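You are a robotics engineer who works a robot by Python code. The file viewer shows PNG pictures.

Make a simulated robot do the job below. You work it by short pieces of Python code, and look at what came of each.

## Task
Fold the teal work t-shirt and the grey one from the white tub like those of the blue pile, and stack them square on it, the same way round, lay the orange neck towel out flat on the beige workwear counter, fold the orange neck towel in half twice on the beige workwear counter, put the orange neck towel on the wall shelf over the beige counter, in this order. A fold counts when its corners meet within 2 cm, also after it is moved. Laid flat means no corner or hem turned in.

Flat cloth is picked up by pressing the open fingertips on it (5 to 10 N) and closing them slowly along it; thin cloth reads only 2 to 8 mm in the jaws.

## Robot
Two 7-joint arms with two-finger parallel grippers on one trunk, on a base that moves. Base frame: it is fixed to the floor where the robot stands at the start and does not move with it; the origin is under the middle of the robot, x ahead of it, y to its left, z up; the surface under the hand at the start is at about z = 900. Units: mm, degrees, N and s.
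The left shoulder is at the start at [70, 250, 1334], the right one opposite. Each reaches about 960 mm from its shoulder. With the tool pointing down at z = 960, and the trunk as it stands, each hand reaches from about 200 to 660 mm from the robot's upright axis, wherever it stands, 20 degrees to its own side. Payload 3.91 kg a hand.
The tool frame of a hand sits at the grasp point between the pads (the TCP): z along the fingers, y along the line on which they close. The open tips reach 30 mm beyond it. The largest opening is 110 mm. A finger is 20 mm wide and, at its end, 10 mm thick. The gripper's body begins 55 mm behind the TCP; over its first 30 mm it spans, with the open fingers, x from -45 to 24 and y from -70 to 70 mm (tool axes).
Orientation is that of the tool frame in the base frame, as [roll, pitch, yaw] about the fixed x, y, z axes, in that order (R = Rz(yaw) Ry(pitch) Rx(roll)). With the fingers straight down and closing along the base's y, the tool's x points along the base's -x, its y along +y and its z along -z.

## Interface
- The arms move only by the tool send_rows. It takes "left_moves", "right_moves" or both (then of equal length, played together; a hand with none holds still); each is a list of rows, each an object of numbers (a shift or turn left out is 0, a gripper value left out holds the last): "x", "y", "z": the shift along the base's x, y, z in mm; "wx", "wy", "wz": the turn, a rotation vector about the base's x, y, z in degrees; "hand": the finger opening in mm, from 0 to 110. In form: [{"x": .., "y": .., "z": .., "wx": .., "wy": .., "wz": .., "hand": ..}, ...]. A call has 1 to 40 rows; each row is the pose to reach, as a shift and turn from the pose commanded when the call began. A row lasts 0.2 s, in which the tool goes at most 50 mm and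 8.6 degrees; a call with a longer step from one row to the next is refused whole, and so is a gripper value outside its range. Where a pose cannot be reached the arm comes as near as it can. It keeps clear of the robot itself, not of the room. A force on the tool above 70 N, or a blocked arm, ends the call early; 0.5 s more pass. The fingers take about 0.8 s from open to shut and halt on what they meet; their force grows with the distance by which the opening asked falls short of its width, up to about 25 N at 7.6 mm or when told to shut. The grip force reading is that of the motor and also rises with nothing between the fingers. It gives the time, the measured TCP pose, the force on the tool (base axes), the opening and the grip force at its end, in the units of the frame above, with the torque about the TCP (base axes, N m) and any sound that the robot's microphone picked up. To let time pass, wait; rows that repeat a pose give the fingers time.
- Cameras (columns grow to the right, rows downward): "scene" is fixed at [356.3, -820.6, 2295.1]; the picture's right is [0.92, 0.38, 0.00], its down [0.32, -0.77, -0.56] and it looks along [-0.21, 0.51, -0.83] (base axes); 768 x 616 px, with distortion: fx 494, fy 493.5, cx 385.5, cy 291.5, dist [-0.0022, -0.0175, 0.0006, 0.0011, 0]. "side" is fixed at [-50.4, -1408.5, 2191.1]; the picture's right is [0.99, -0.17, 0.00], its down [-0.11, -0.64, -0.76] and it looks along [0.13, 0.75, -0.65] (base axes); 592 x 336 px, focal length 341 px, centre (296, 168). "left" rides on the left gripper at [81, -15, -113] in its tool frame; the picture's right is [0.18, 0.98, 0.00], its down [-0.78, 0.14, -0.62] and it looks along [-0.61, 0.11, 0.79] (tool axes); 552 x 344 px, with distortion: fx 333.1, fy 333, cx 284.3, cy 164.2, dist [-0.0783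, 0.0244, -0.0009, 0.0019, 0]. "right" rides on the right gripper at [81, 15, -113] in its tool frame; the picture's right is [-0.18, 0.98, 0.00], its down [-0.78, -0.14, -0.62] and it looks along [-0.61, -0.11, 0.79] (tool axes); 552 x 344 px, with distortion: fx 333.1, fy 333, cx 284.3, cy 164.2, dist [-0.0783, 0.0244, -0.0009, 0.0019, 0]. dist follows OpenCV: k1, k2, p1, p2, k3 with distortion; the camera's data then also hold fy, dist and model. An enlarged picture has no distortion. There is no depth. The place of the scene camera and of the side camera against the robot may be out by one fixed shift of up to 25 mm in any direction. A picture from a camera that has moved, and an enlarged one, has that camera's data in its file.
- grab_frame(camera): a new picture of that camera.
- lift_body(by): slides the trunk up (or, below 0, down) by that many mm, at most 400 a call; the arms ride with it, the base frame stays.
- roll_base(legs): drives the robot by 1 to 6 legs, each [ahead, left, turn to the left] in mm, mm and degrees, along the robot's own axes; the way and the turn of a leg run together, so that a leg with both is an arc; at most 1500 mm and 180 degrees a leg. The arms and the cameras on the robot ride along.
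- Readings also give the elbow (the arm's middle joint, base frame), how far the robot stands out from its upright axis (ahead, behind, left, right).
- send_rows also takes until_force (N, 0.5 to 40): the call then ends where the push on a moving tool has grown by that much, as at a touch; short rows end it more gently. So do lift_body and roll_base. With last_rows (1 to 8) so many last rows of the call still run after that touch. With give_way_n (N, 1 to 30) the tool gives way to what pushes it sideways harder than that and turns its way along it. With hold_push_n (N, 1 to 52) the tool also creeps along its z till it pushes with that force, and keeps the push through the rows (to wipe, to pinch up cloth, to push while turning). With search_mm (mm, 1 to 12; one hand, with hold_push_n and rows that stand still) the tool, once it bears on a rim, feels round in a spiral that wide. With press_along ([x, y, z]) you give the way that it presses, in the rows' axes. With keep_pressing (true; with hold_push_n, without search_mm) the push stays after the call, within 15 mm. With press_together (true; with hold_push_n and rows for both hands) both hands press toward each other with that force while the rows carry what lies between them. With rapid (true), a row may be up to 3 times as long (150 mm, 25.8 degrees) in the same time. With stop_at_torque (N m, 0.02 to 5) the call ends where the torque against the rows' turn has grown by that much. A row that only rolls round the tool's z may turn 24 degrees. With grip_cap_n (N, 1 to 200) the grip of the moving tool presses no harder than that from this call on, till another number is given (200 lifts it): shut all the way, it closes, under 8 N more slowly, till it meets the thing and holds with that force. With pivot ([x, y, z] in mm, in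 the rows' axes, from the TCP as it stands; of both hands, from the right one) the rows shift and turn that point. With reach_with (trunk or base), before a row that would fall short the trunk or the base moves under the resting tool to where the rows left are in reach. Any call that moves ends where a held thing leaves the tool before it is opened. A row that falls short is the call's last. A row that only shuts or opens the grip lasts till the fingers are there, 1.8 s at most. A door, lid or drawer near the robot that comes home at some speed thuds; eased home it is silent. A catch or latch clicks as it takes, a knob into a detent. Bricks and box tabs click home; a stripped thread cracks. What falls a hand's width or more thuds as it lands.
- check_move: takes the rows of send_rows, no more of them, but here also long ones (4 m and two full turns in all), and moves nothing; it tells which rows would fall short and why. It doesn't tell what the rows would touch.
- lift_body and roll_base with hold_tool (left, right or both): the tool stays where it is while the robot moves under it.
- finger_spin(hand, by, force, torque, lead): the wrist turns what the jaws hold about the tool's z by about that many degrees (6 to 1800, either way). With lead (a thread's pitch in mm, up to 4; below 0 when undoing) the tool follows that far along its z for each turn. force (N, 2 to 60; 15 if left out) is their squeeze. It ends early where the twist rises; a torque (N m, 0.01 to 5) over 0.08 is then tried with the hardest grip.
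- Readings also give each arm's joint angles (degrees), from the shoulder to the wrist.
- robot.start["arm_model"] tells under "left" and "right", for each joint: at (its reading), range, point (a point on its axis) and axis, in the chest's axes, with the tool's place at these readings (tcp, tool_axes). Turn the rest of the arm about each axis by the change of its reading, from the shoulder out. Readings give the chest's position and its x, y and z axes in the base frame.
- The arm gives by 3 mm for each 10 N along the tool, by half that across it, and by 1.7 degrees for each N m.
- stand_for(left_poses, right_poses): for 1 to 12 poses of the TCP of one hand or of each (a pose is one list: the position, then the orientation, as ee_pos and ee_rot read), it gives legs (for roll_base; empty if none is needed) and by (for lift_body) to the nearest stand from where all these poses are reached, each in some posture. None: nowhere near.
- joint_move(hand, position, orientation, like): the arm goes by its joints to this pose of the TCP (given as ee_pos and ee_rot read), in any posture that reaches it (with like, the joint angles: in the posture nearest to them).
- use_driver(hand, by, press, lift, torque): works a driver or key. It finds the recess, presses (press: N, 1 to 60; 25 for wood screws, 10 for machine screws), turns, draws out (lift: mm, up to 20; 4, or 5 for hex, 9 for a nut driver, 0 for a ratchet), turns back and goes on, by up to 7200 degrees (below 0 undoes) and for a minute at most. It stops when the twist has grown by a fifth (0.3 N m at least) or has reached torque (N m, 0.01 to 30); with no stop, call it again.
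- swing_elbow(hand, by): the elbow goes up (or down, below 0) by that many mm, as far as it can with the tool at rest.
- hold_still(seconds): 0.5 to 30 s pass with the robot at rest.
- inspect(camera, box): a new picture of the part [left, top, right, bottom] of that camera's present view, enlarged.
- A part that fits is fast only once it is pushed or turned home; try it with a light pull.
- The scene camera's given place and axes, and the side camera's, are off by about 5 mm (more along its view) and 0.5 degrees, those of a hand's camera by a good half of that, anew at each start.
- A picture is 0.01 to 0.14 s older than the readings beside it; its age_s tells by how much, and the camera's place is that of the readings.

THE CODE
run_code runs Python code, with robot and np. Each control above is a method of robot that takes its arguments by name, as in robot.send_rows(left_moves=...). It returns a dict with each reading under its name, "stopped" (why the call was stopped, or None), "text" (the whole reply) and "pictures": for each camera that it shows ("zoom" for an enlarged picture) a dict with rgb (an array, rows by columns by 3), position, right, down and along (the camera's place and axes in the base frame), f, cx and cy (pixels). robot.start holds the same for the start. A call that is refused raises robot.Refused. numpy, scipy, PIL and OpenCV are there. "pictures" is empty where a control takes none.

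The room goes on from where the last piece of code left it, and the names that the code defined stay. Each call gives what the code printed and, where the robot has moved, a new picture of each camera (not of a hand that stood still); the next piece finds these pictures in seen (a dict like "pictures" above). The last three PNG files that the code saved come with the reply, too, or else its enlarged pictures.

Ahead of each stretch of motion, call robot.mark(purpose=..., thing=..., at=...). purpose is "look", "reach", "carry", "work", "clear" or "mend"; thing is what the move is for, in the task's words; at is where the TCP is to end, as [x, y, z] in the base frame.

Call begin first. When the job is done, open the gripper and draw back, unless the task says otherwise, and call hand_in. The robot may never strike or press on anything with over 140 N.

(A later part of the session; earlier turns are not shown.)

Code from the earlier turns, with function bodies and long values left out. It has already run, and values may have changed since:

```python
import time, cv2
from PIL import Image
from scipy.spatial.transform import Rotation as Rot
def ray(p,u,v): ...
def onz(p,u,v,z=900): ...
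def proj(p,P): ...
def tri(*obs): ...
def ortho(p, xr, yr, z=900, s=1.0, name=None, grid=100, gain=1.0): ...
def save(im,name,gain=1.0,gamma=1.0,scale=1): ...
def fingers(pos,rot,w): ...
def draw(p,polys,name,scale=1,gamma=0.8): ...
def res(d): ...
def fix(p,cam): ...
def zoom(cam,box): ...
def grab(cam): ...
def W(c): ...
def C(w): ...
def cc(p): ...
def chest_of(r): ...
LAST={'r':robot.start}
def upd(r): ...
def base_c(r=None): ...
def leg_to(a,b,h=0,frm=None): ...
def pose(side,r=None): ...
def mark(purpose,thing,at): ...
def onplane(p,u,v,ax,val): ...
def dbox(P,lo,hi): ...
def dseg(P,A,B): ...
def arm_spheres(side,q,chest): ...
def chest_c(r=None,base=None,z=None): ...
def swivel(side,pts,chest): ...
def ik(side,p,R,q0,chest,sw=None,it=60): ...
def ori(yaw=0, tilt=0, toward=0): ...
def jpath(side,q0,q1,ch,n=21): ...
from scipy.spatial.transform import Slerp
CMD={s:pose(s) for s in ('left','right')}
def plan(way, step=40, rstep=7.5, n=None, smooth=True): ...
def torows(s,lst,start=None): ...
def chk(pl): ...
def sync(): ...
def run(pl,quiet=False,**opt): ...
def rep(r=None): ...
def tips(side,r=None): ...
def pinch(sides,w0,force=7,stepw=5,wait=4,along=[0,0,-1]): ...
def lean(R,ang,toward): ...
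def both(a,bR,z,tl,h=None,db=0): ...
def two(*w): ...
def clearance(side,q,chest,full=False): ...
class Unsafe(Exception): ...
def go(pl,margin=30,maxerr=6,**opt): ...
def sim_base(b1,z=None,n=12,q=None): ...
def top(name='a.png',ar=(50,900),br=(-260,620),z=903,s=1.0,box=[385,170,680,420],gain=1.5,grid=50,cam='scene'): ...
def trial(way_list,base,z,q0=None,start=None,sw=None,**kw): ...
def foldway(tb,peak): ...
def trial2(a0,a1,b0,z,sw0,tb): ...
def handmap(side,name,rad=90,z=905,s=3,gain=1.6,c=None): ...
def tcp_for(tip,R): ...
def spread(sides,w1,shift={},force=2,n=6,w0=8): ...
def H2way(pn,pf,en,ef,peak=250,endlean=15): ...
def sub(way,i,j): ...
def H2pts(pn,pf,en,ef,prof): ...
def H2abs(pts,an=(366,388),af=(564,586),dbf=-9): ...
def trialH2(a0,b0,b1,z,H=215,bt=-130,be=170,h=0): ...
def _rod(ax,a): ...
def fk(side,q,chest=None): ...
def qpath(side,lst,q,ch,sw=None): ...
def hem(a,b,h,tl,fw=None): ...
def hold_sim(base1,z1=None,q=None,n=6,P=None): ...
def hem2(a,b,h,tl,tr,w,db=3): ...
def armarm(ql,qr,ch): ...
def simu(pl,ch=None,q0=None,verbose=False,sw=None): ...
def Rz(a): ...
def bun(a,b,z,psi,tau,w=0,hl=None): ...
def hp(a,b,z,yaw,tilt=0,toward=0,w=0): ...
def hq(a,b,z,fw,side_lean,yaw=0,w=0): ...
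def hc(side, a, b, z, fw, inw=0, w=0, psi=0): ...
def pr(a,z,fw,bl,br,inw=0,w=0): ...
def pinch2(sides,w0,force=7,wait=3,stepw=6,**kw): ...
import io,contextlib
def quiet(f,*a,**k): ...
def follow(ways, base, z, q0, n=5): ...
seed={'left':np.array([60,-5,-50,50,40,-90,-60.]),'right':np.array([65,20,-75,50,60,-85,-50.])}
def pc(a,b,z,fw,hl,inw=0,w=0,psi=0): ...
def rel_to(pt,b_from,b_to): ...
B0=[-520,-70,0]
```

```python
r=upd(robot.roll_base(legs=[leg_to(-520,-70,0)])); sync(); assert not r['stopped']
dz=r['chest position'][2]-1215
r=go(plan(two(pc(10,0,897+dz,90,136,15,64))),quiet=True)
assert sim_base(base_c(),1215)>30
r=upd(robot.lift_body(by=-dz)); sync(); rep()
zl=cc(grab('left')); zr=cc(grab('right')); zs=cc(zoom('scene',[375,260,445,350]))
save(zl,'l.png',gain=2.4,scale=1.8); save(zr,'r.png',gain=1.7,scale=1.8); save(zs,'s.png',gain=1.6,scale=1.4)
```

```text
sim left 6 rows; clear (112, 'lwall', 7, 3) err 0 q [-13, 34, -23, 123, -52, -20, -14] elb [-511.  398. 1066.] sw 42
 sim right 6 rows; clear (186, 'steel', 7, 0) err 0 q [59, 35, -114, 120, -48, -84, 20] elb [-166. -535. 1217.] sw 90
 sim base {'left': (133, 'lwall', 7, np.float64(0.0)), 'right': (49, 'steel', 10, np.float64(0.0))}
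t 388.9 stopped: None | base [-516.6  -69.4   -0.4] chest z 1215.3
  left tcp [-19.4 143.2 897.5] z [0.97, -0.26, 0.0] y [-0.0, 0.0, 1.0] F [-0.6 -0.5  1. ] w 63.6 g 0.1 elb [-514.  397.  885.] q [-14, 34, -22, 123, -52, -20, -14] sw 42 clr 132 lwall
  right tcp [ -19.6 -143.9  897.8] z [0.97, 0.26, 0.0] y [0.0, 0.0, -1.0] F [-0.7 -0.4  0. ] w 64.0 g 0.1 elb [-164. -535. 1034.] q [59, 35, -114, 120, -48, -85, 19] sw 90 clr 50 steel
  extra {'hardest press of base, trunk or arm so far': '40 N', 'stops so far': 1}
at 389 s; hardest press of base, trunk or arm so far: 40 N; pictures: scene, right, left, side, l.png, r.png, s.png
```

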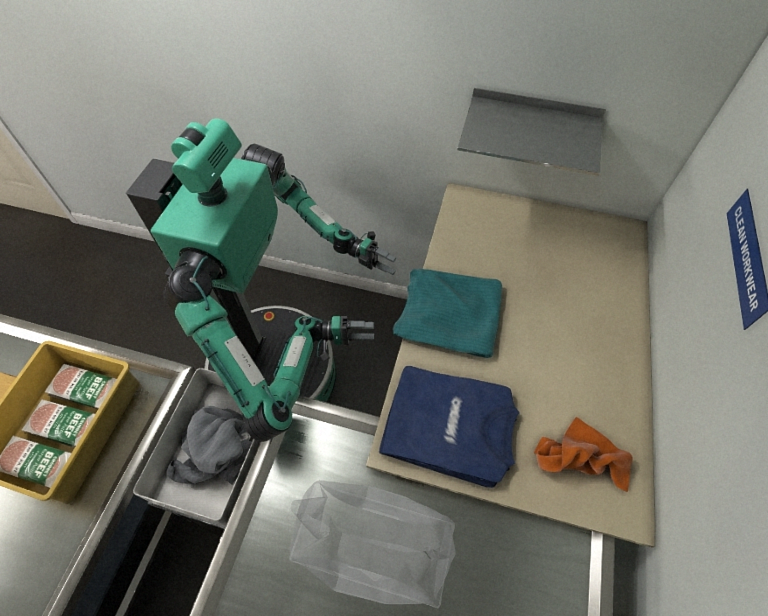

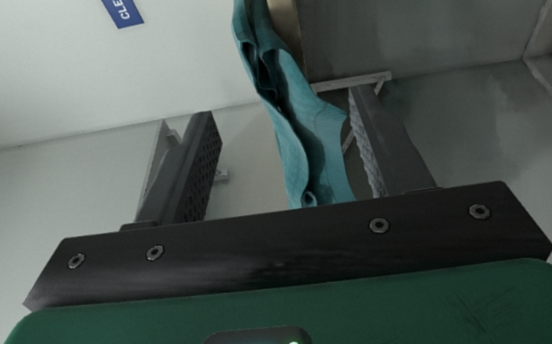

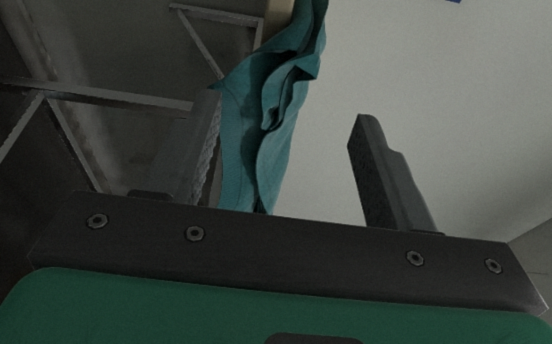

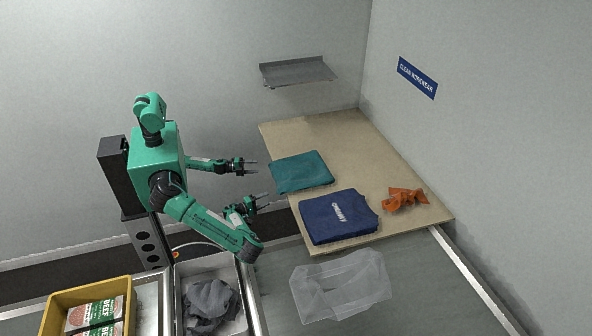

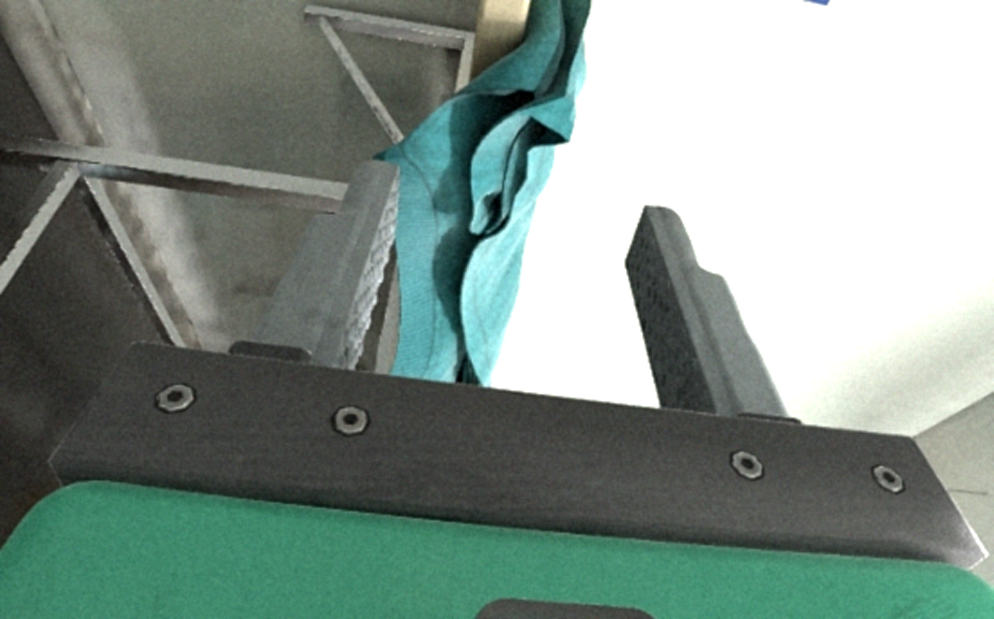

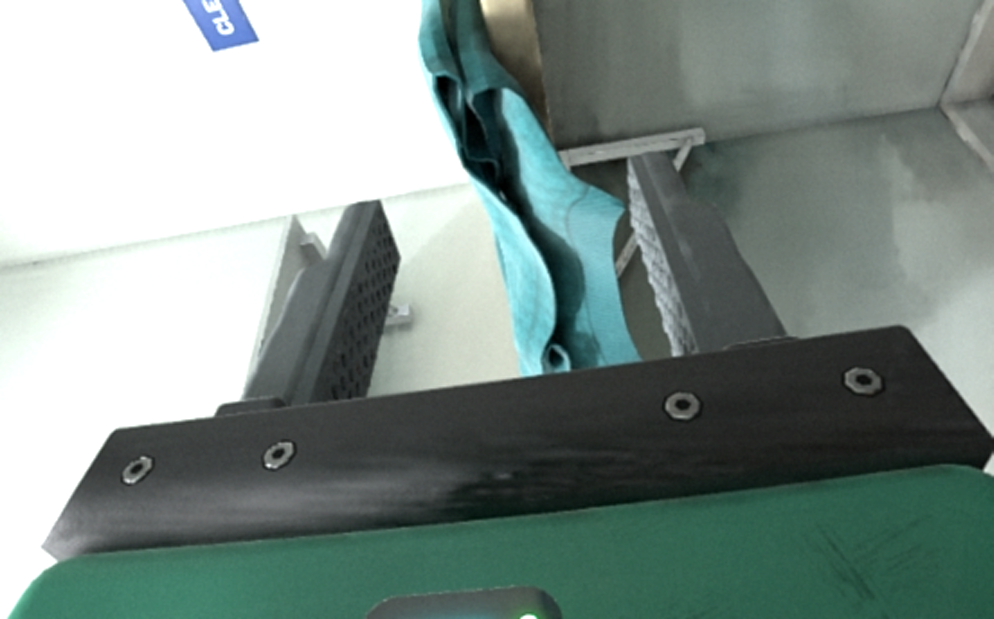

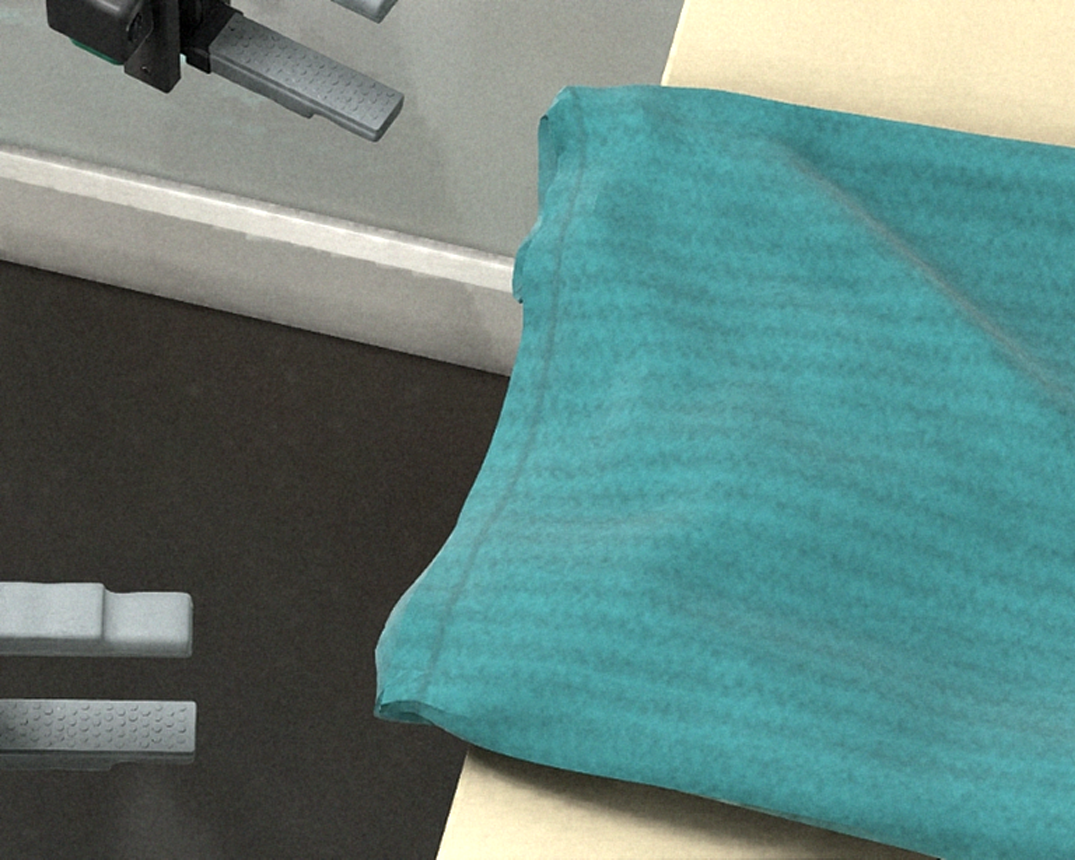

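```python
def front(p,a,br,zr,s,name,gain=1.5,grid=20):
    bs=np.arange(br[1],br[0],-1/s); zz=np.arange(zr[1],zr[0],-1/s); B,Z=np.meshgrid(bs,zz)
    uv=proj(p,np.stack([np.full_like(B,a),B,Z],-1)).astype(np.float32)
    im=np.clip(cv2.remap(p['rgb'],uv[...,0],uv[...,1],cv2.INTER_CUBIC).astype(float)*gain,0,255).astype(np.uint8); ov=im.copy()
    for b in range(int(np.ceil(br[0]/grid)*grid),int(br[1]),grid): u=int((br[1]-b)*s); cv2.line(ov,(u,0),(u,im.shape[0]),(255,0,0),1); cv2.putText(im,str(b),(u+2,12),0,0.4,(255,0,0),1); cv2.putText(ov,str(b),(u+2,12),0,0.4,(255,0,0),1)
    for z in range(int(np.ceil(zr[0]/grid)*grid),int(zr[1]),grid): v=int((zr[1]-z)*s); cv2.line(ov,(0,v),(im.shape[1],v),(255,0,0),1); cv2.putText(im,str(z),(2,v-2),0,0.4,(255,0,0),1); cv2.putText(ov,str(z),(2,v-2),0,0.4,(255,0,0),1)
    Image.fromarray(cv2.addWeighted(im,0.7,ov,0.3,0)).save(name)
zl=cc(zoom('left',[180,0,400,200])); zr=cc(zoom('right',[180,0,400,200]))
front(zl,70,(0,190),(830,950),5,'l.png',2.4); front(zr,70,(-190,0),(830,950),5,'r.png',1.7)
```

```text
at 389 s; hardest press of base, trunk or arm so far: 40 N; pictures: l.png, r.png
```

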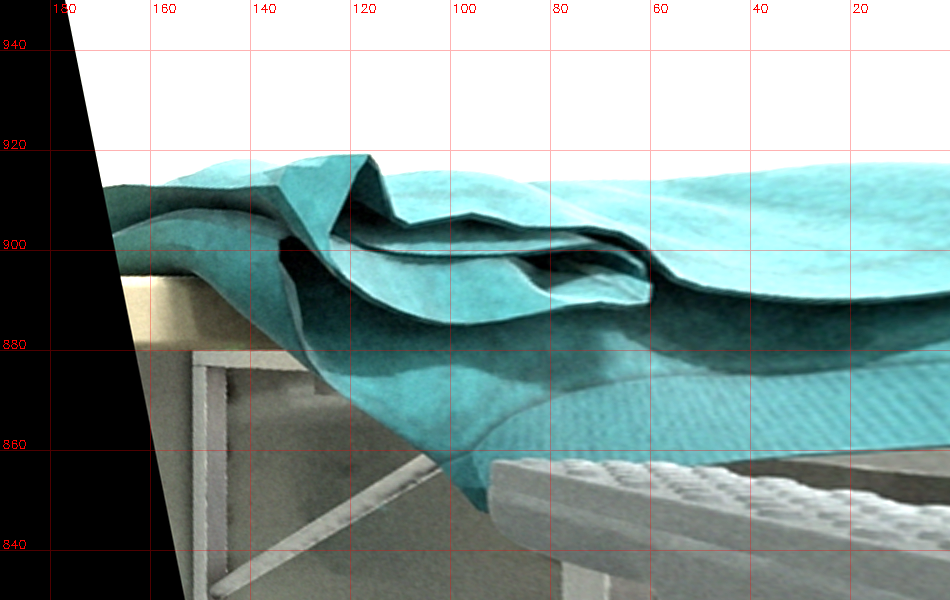

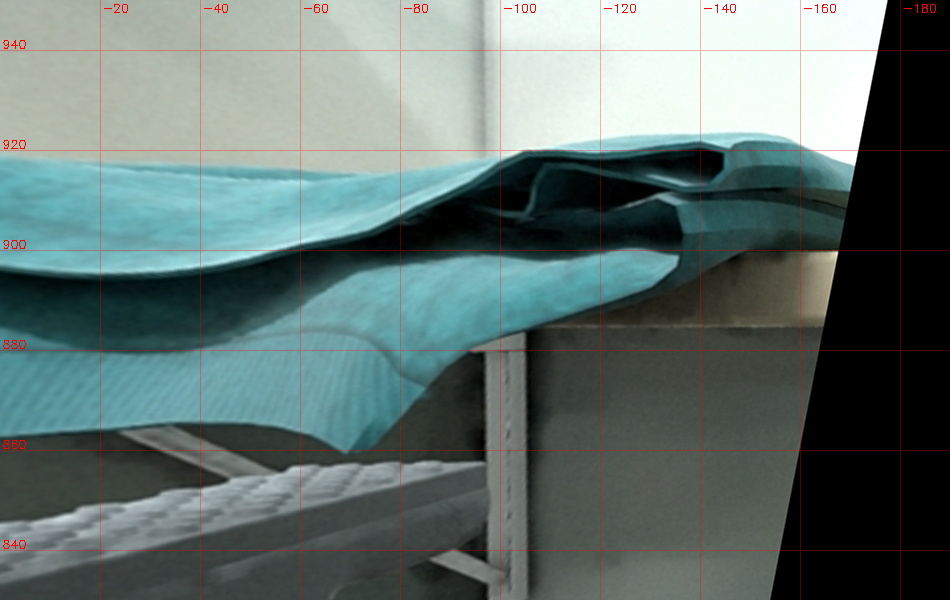

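```python
mark('reach','teal work t-shirt',[70,120,905])
def cl(a,z,w,bl=113,br=-118,fw=90,inw=15): return (hc('left',a,bl-(a-96)*0.27,z,fw,inw,w),hc('right',a,br+(a-96)*0.27,z+2,fw,inw,w))
r=go(plan(two(cl(30,889,78),cl(107,888,78)),step=22),margin=25)
save(zoom('left',[130,0,430,230]),'l0.png',gain=2.4,scale=1.6); save(zoom('right',[130,0,430,230]),'r0.png',gain=1.7,scale=1.6)
```

```text
sim left 5 rows; clear (64, 'counter', 18, 4) err 0 q [4, 30, -30, 110, -46, -21, -17] elb [-413.  373.  867.] sw 40
 sim right 5 rows; clear (49, 'steel', 10, 0) err 0 q [63, 30, -111, 106, -42, -74, 25] elb [-137. -505. 1049.] sw 93
t 390.4 stopped: None | base [-516.6  -69.4   -0.4] chest z 1215.5
  left tcp [ 78.7 118.1 888. ] z [0.97, -0.26, -0.0] y [0.0, 0.0, 1.0] F [-0.4 -0.8  1.2] w 77.7 g 0.1 elb [-415.  373.  867.] q [3, 30, -30, 110, -46, -21, -17] sw 40 clr 66 counter
  right tcp [  78.6 -122.9  888.9] z [0.97, 0.26, 0.0] y [0.0, 0.0, -1.0] F [-0.5 -0.2  0.1] w 78.1 g 0.1 elb [-139. -507. 1046.] q [62, 31, -110, 106, -42, -74, 24] sw 92 clr 60 steel
  extra {'hardest press of base, trunk or arm so far': '40 N', 'stops so far': 1}
at 391 s; hardest press of base, trunk or arm so far: 40 N; pictures: scene, right, left, side, l0.png, r0.png
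```

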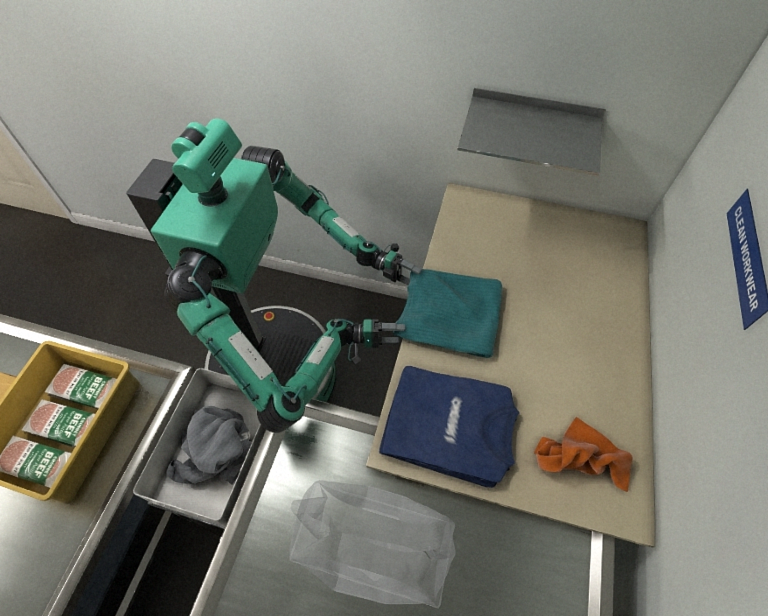

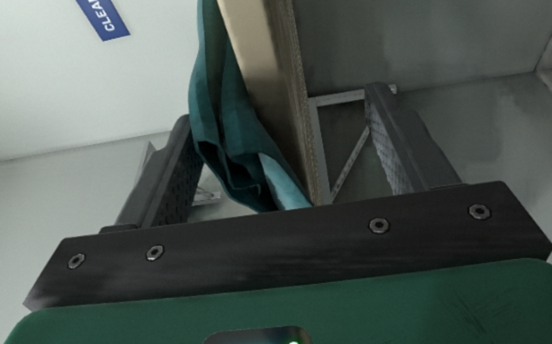

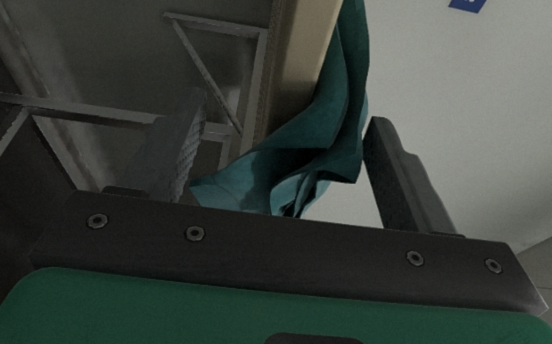

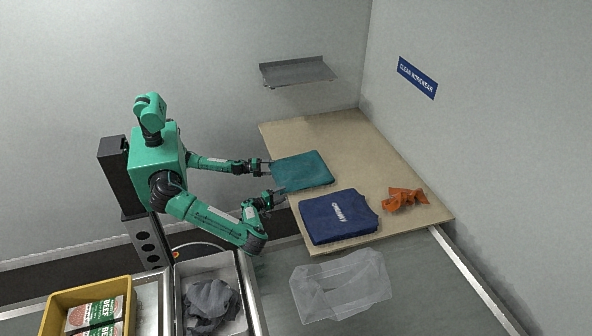

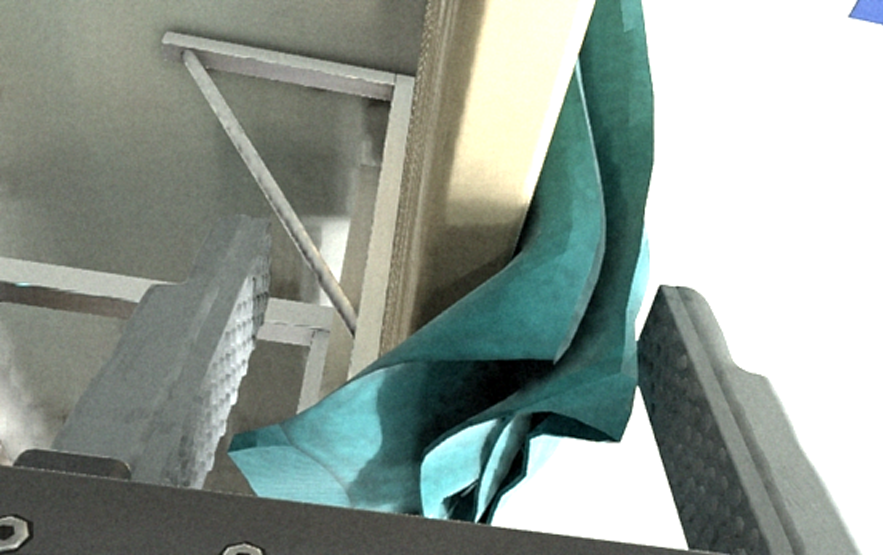

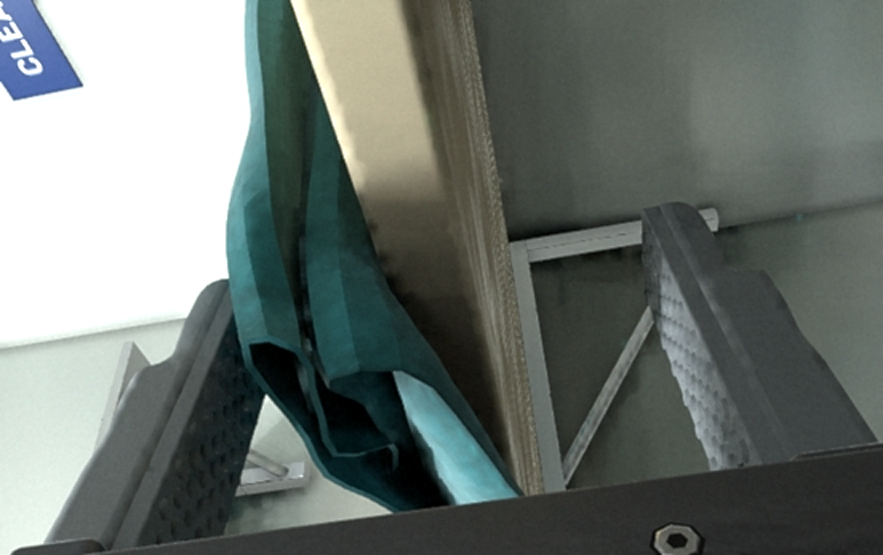

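```python
seq=[cl(103,893,62),cl(98,898,44),cl(95,903,26),cl(95,906,12),cl(95,907,0),cl(95,907,0)]
pl={'left':[x[0] for x in seq],'right':[x[1] for x in seq]}
r=go(pl,margin=25)
save(zoom('left',[130,0,430,230]),'l0.png',gain=2.4,scale=1.6); save(zoom('right',[130,0,430,230]),'r0.png',gain=1.7,scale=1.6); save(zoom('scene',[375,260,445,350]),'s.png',gain=1.6,scale=1.4)
```

```text
sim left 6 rows; clear (67, 'counter', 18, 0) err 0 q [3, 33, -31, 114, -43, -24, -19] elb [-414.  390.  876.] sw 42
 sim right 6 rows; clear (63, 'steel', 10, 0) err 0 q [63, 32, -110, 110, -41, -75, 22] elb [-140. -516. 1054.] sw 92
t 392.3 stopped: None | base [-516.6  -69.4   -0.4] chest z 1215.4
  left tcp [ 66.1 121.3 906.5] z [0.97, -0.25, 0.0] y [-0.0, 0.0, 1.0] F [-0.3 -0.9  0.8] w 7.0 g 11.2 elb [-418.  388.  875.] q [3, 33, -30, 114, -44, -24, -19] sw 42 clr 77 counter
  right tcp [  66.  -126.6  909.6] z [0.96, 0.27, -0.0] y [-0.0, -0.0, -1.0] F [0.3 0.1 0.2] w 5.5 g 24.9 elb [-139. -518. 1057.] q [64, 32, -110, 111, -41, -75, 22] sw 92 clr 72 steel
  extra {'hardest press of base, trunk or arm so far': '40 N', 'stops so far': 1}
at 392 s; hardest press of base, trunk or arm so far: 40 N; pictures: scene, right, left, side, l0.png, r0.png, s.png
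```

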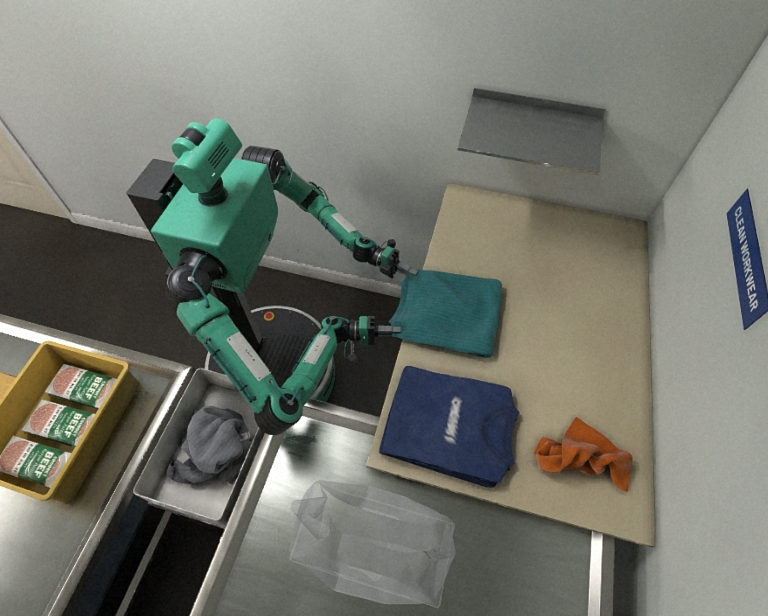

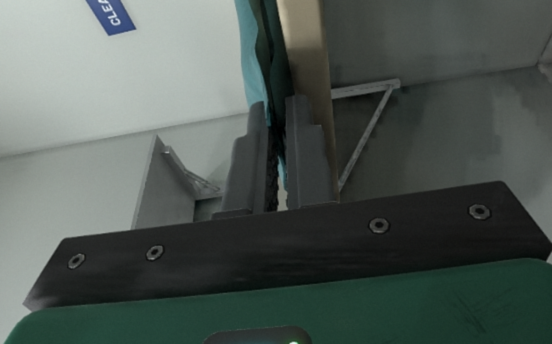

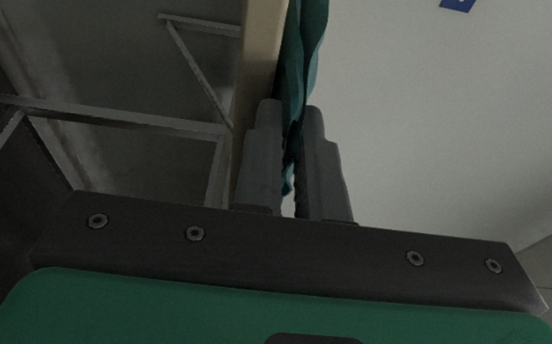

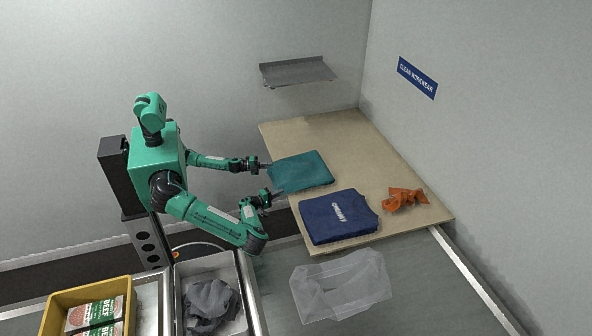

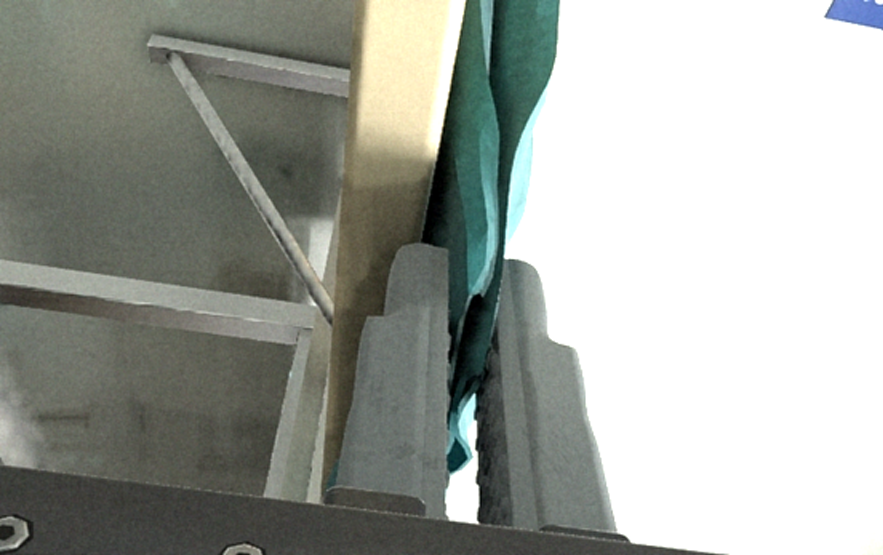

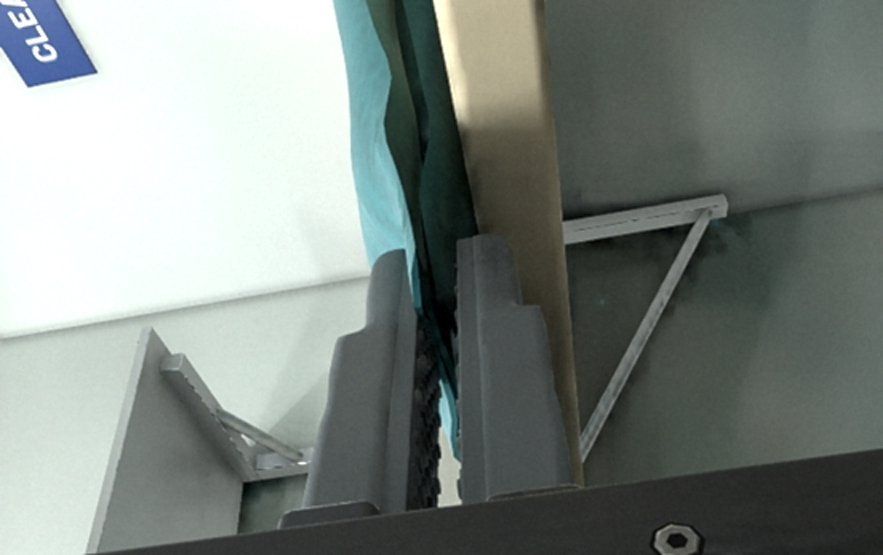

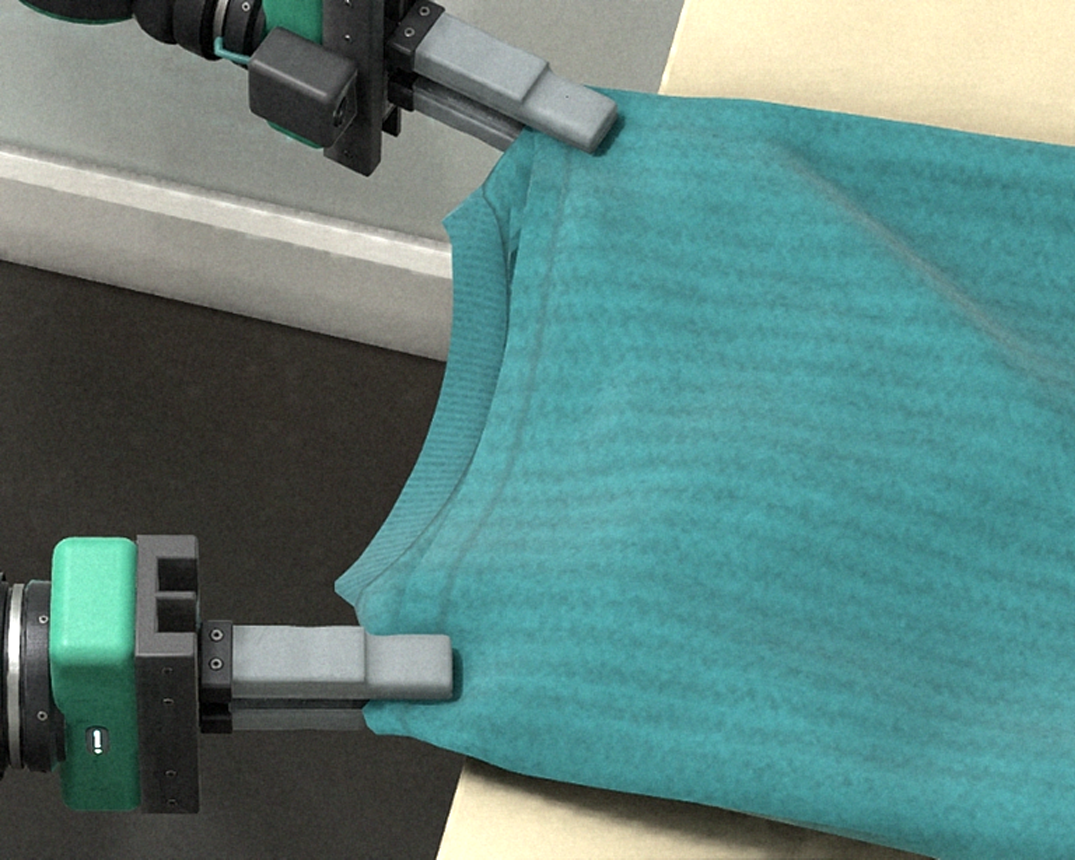

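```python
p=zoom('scene',[365,255,530,500]); pcx=cc(p)
ortho(pcx,(0,560),(-200,200),905,1.8,'a.png',gain=1.5,grid=50)
ortho(pcx,(90,560),(-560,-190),936,2,'b.png',gain=1.7,grid=50)
print(tips('left'),tips('right'))
```

```text
[ 95.1 113.7 906.6] [  94.9 -118.6  909.5]
at 392 s; hardest press of base, trunk or arm so far: 40 N; pictures: a.png, b.png
```

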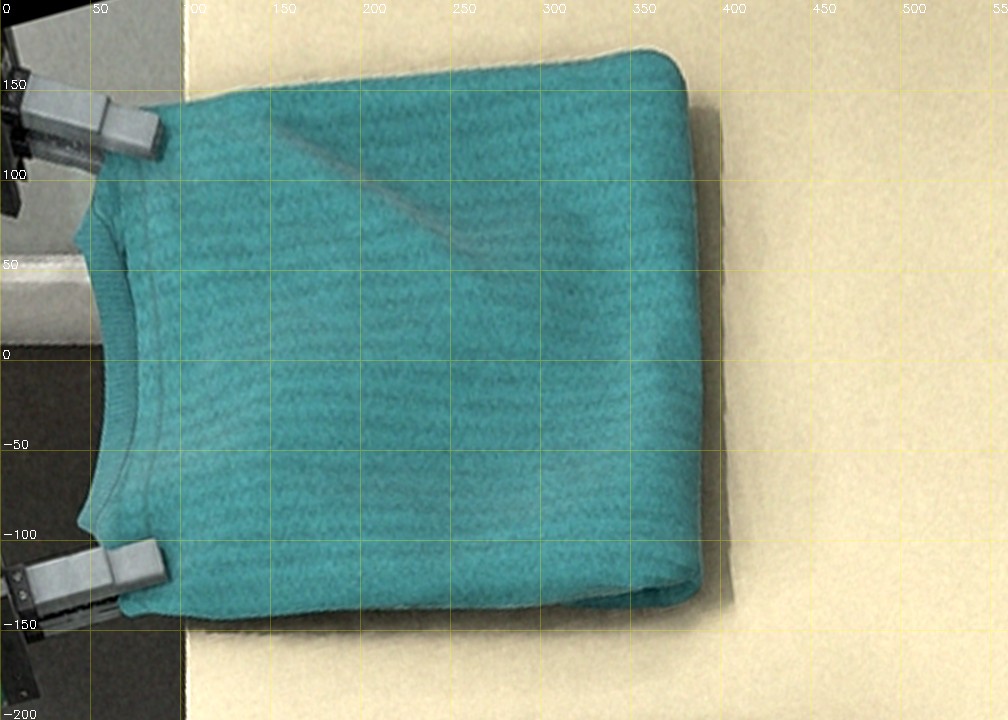

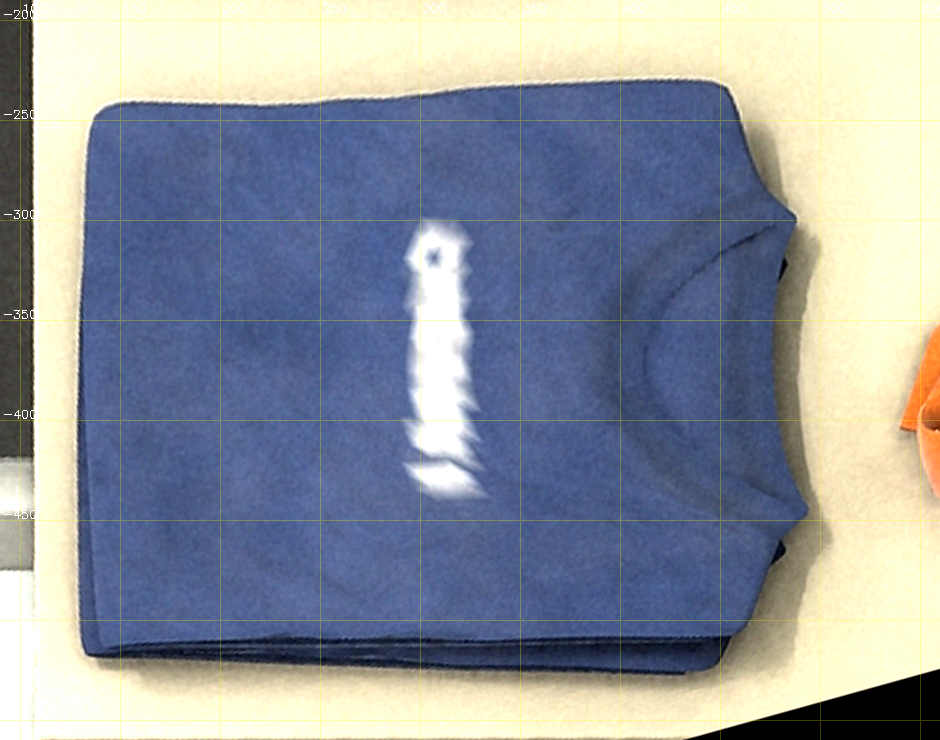

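```python
mark('carry','teal work t-shirt',[420,-254,985])
HLt=116; inw=15; z0=1397; S1=[-280,-88,-13]; S2=[-170,-88,-13]; f0,f1=30,10
Bn=base_c(); a,b,psi=rel_to((135,-374),S1,Bn); psi+=1
w1=two(pc(100,-10,1150,68,HLt,inw),pc(45,-125,1235,47,HLt,inw,0,psi/2),pc(a,b,1242,f0,HLt,inw,0,psi))
q=trial([w1],Bn,z0)
sim_base(S1,z0,q=q)
q=trial([two(pc(160,-373,1190,20,HLt,inw,0,1),pc(205,-373,1115,f1,HLt,inw,0,1))],S1,z0,q)
q=trial([two(pc(372,-371,1035,-10,HLt,inw,0,1),pc(435,-370,960,-28,HLt,inw,0,1))],S2,z0,q)
r=upd(robot.lift_body(by=z0-LAST['r']['chest position'][2])); sync(); rep()
save(zoom('side',[230,120,350,210]),'s1.png',gain=1.5,scale=1.6)
r=go(plan(w1,step=35,rstep=6))
save(zoom('side',[170,100,330,260]),'s2.png',gain=1.5,scale=1.6); save(zoom('scene',[250,220,460,430]),'s.png',gain=1.6,scale=1.4)
```

```text
sim left 12 rows; clear (72, 'lwall', 7, 2) err 4 q [74, 6, -73, 125, 49, -114, 21] elb [ -61.  204. 1292.] sw 68
 sim right 12 rows; clear (178, 'counter', 17, 0) err 0 q [110, 81, -106, 130, 91, -58, -59] elb [-375. -712. 1419.] sw 91
 sim base {'left': (132, 'shelf', 7, np.float64(0.45)), 'right': (346, 'pile', 17, np.float64(1.0))}
 sim left 4 rows; clear (122, 'shelf', 7, 3) err 0 q [62, 16, -71, 110, 55, -94, 6] elb [ 201.  152. 1218.] sw 62
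 sim right 4 rows; clear (236, 'pile', 17, 3) err 0 q [99, 60, -112, 107, 99, -59, -63] elb [-139. -725. 1422.] sw 103
 sim left 6 rows; clear (61, 'pile', 17, 5) err 0 q [58, 6, -64, 50, 83, -89, -35] elb [ 293.   84. 1193.] sw 57
 sim right 6 rows; clear (62, 'pile', 18, 5) err 0 q [75, 11, -114, 20, 122, -96, -94] elb [ 197. -491. 1286.] sw 114
t 395.1 stopped: None | base [-516.6  -69.4   -0.4] chest z 1396.9
  left tcp [  65.8  120.8 1087.2] z [0.97, -0.25, 0.0] y [-0.0, 0.0, 1.0] F [-0.1 -0.5  0.8] w 7.0 g 11.7 elb [-417.  390. 1058.] q [3, 33, -31, 114, -44, -25, -18] sw 42 clr 140 lwall
  right tcp [  66.3 -125.7 1089.5] z [0.96, 0.27, -0.0] y [-0.0, -0.0, -1.0] F [-0.1 -0.3  0.1] w 5.5 g 25.1 elb [-138. -516. 1239.] q [64, 32, -111, 111, -41, -75, 22] sw 93 clr 153 counter
  extra {'hardest press of base, trunk or arm so far': '40 N', 'stops so far': 1}
 sim left 14 rows; clear (71, 'lwall', 7, 3) err 4 q [73, 6, -72, 125, 49, -114, 20] elb [ -66.  205. 1289.] sw 68
 sim right 14 rows; clear (170, 'counter', 17, 0) err 0 q [110, 82, -106, 130, 91, -58, -59] elb [-375. -712. 1418.] sw 91
t 399.4 stopped: None | base [-516.6  -69.4   -0.4] chest z 1396.5
  left tcp [ -93.8 -142.7 1268.4] z [0.53, -0.14, -0.84] y [0.84, 0.2, 0.5] F [ 0.3 -0.1  0.4] w 7.0 g 10.7 elb [ -68.  200. 1282.] q [72, 5, -71, 126, 48, -116, 20] sw 66 clr 186 shelf
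  right tcp [ -35.1 -383.3 1267.8] z [0.41, 0.37, -0.83] y [-0.84, -0.2, -0.5] F [-0.2  0.  -1. ] w 5.5 g 25.4 elb [-378. -714. 1415.] q [109, 82, -104, 131, 90, -58, -58] sw 90 clr 391 steel
  extra {'hardest press of base, trunk or arm so far': '40 N', 'stops so far': 1}
at 401 s; hardest press of base, trunk or arm so far: 40 N; pictures: scene, right, left, side, s1.png, s2.png, s.png
```

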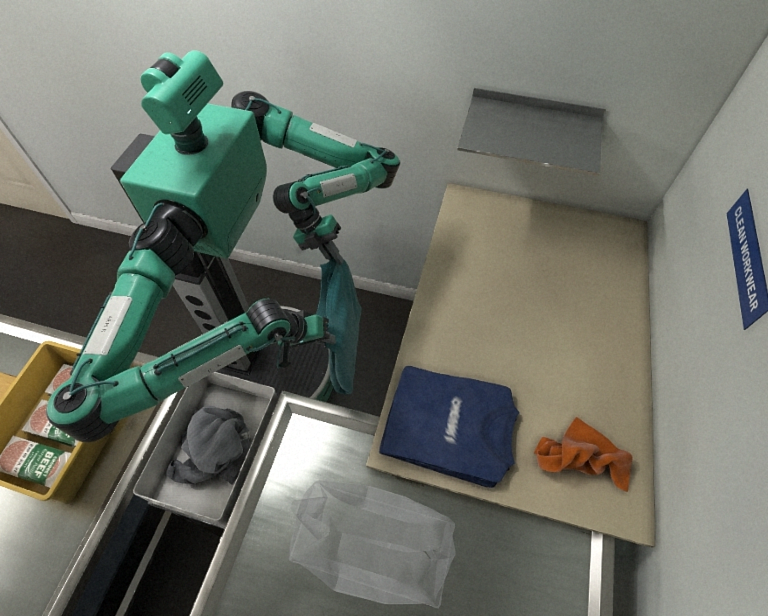

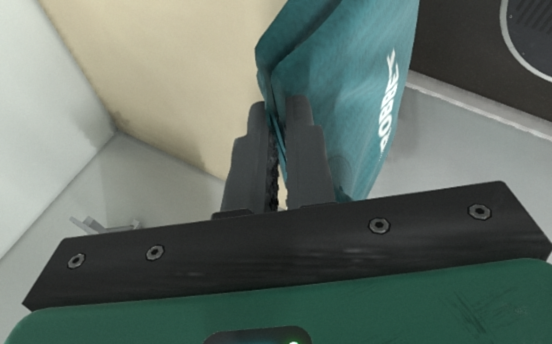

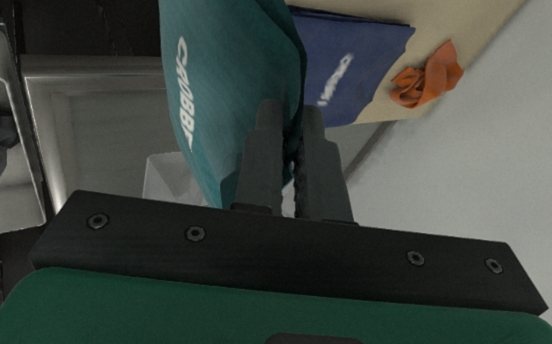

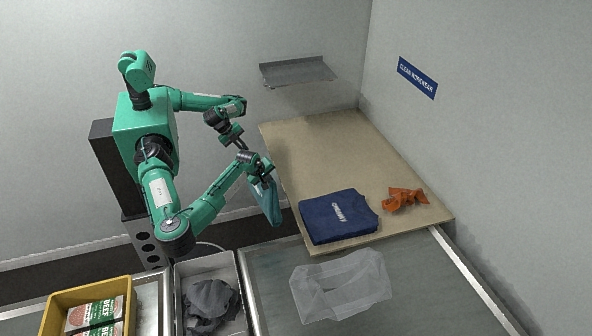

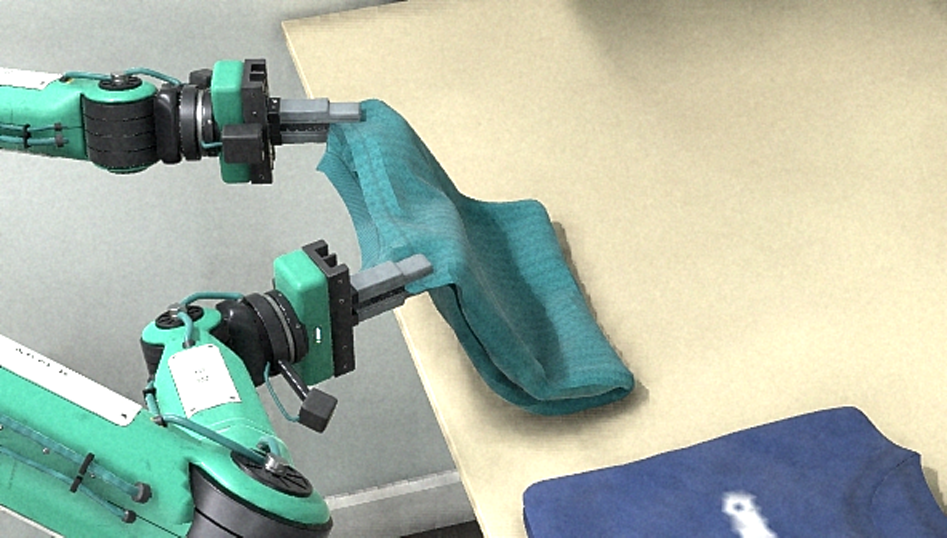

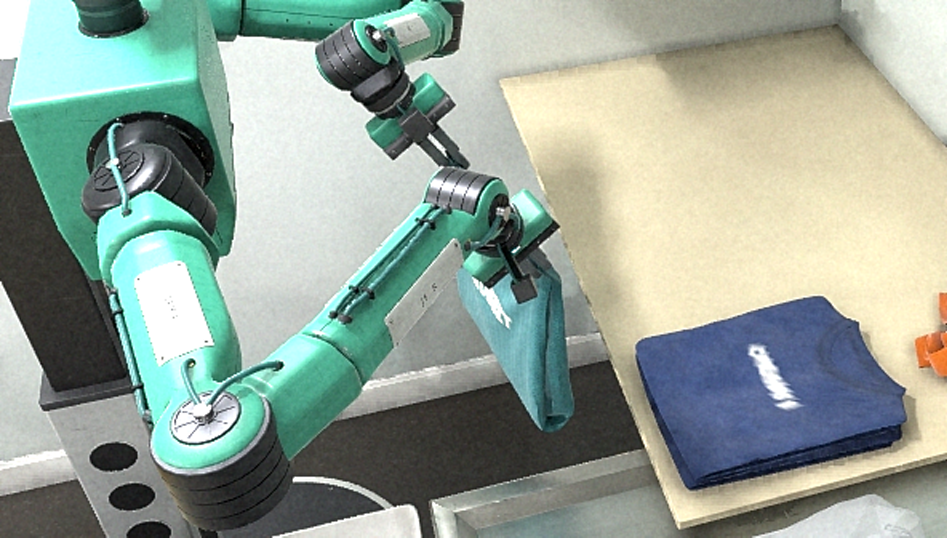

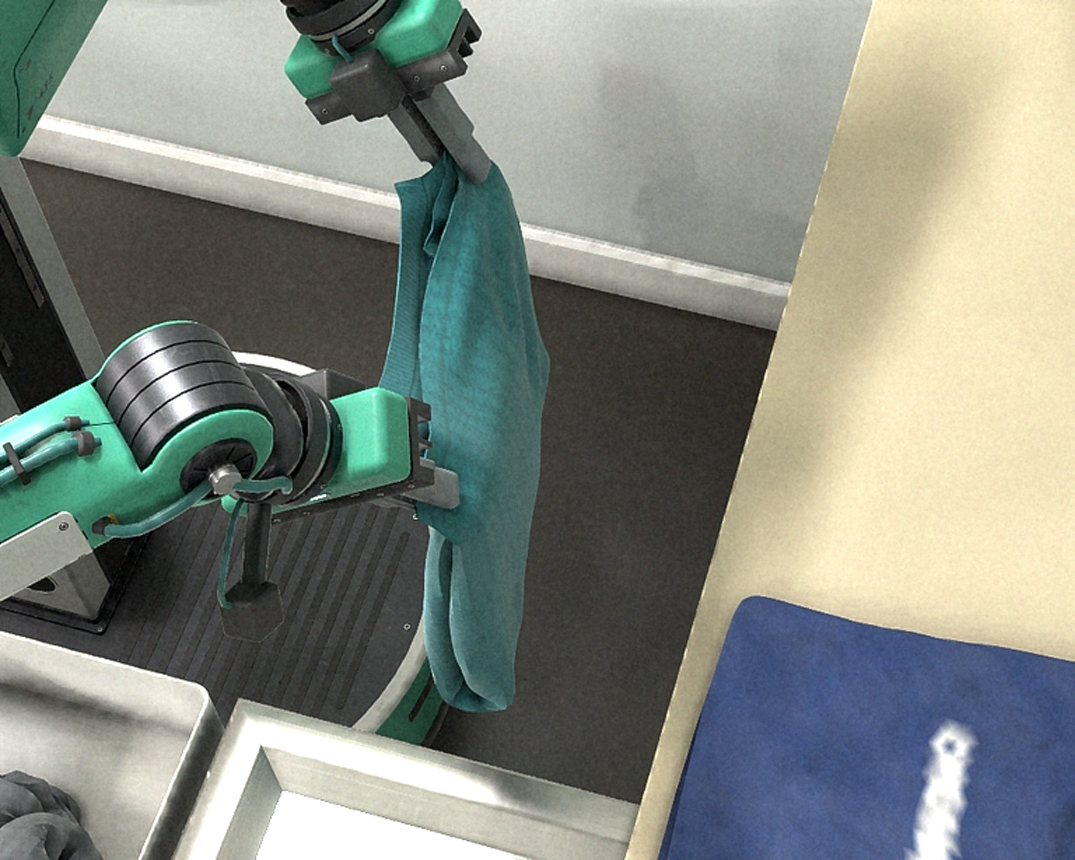

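```python
assert sim_base(S1)>40
r=upd(robot.roll_base(legs=[leg_to(*S1)])); sync(); rep(); print(tips('left'),tips('right'))
zs=cc(zoom('scene',[340,290,500,490])); zd=cc(zoom('side',[255,140,375,260])); save(zs,'s.png',gain=1.6,scale=1.4); save(zd,'s2.png',gain=1.5,scale=2)
```

```text
sim base {'left': (140, 'shelf', 7, np.float64(0.45)), 'right': (350, 'pile', 17, np.float64(1.0))}
t 403.5 stopped: None | base [-279.1  -86.3  -12.3] chest z 1396.4
  left tcp [ 118.1 -251.5 1267.5] z [0.49, -0.25, -0.84] y [0.87, 0.01, 0.5] F [-0.1  0.2  0.4] w 7.0 g 11.0 elb [ 216.   78. 1281.] q [72, 5, -71, 126, 48, -116, 20] sw 66 clr 189 shelf
  right tcp [ 121.5 -499.5 1267.1] z [0.48, 0.27, -0.83] y [-0.86, -0.01, -0.5] F [-0.4  0.6 -0.7] w 5.5 g 24.8 elb [-287. -745. 1415.] q [109, 82, -104, 131, 90, -59, -58] sw 90 clr 348 pile
  extra {'hardest press of base, trunk or arm so far': '40 N', 'stops so far': 1}
[ 132.7 -259.1 1242.4] [ 136.  -491.6 1242.1]
at 405 s; hardest press of base, trunk or arm so far: 40 N; pictures: scene, right, left, side, s.png, s2.png
```

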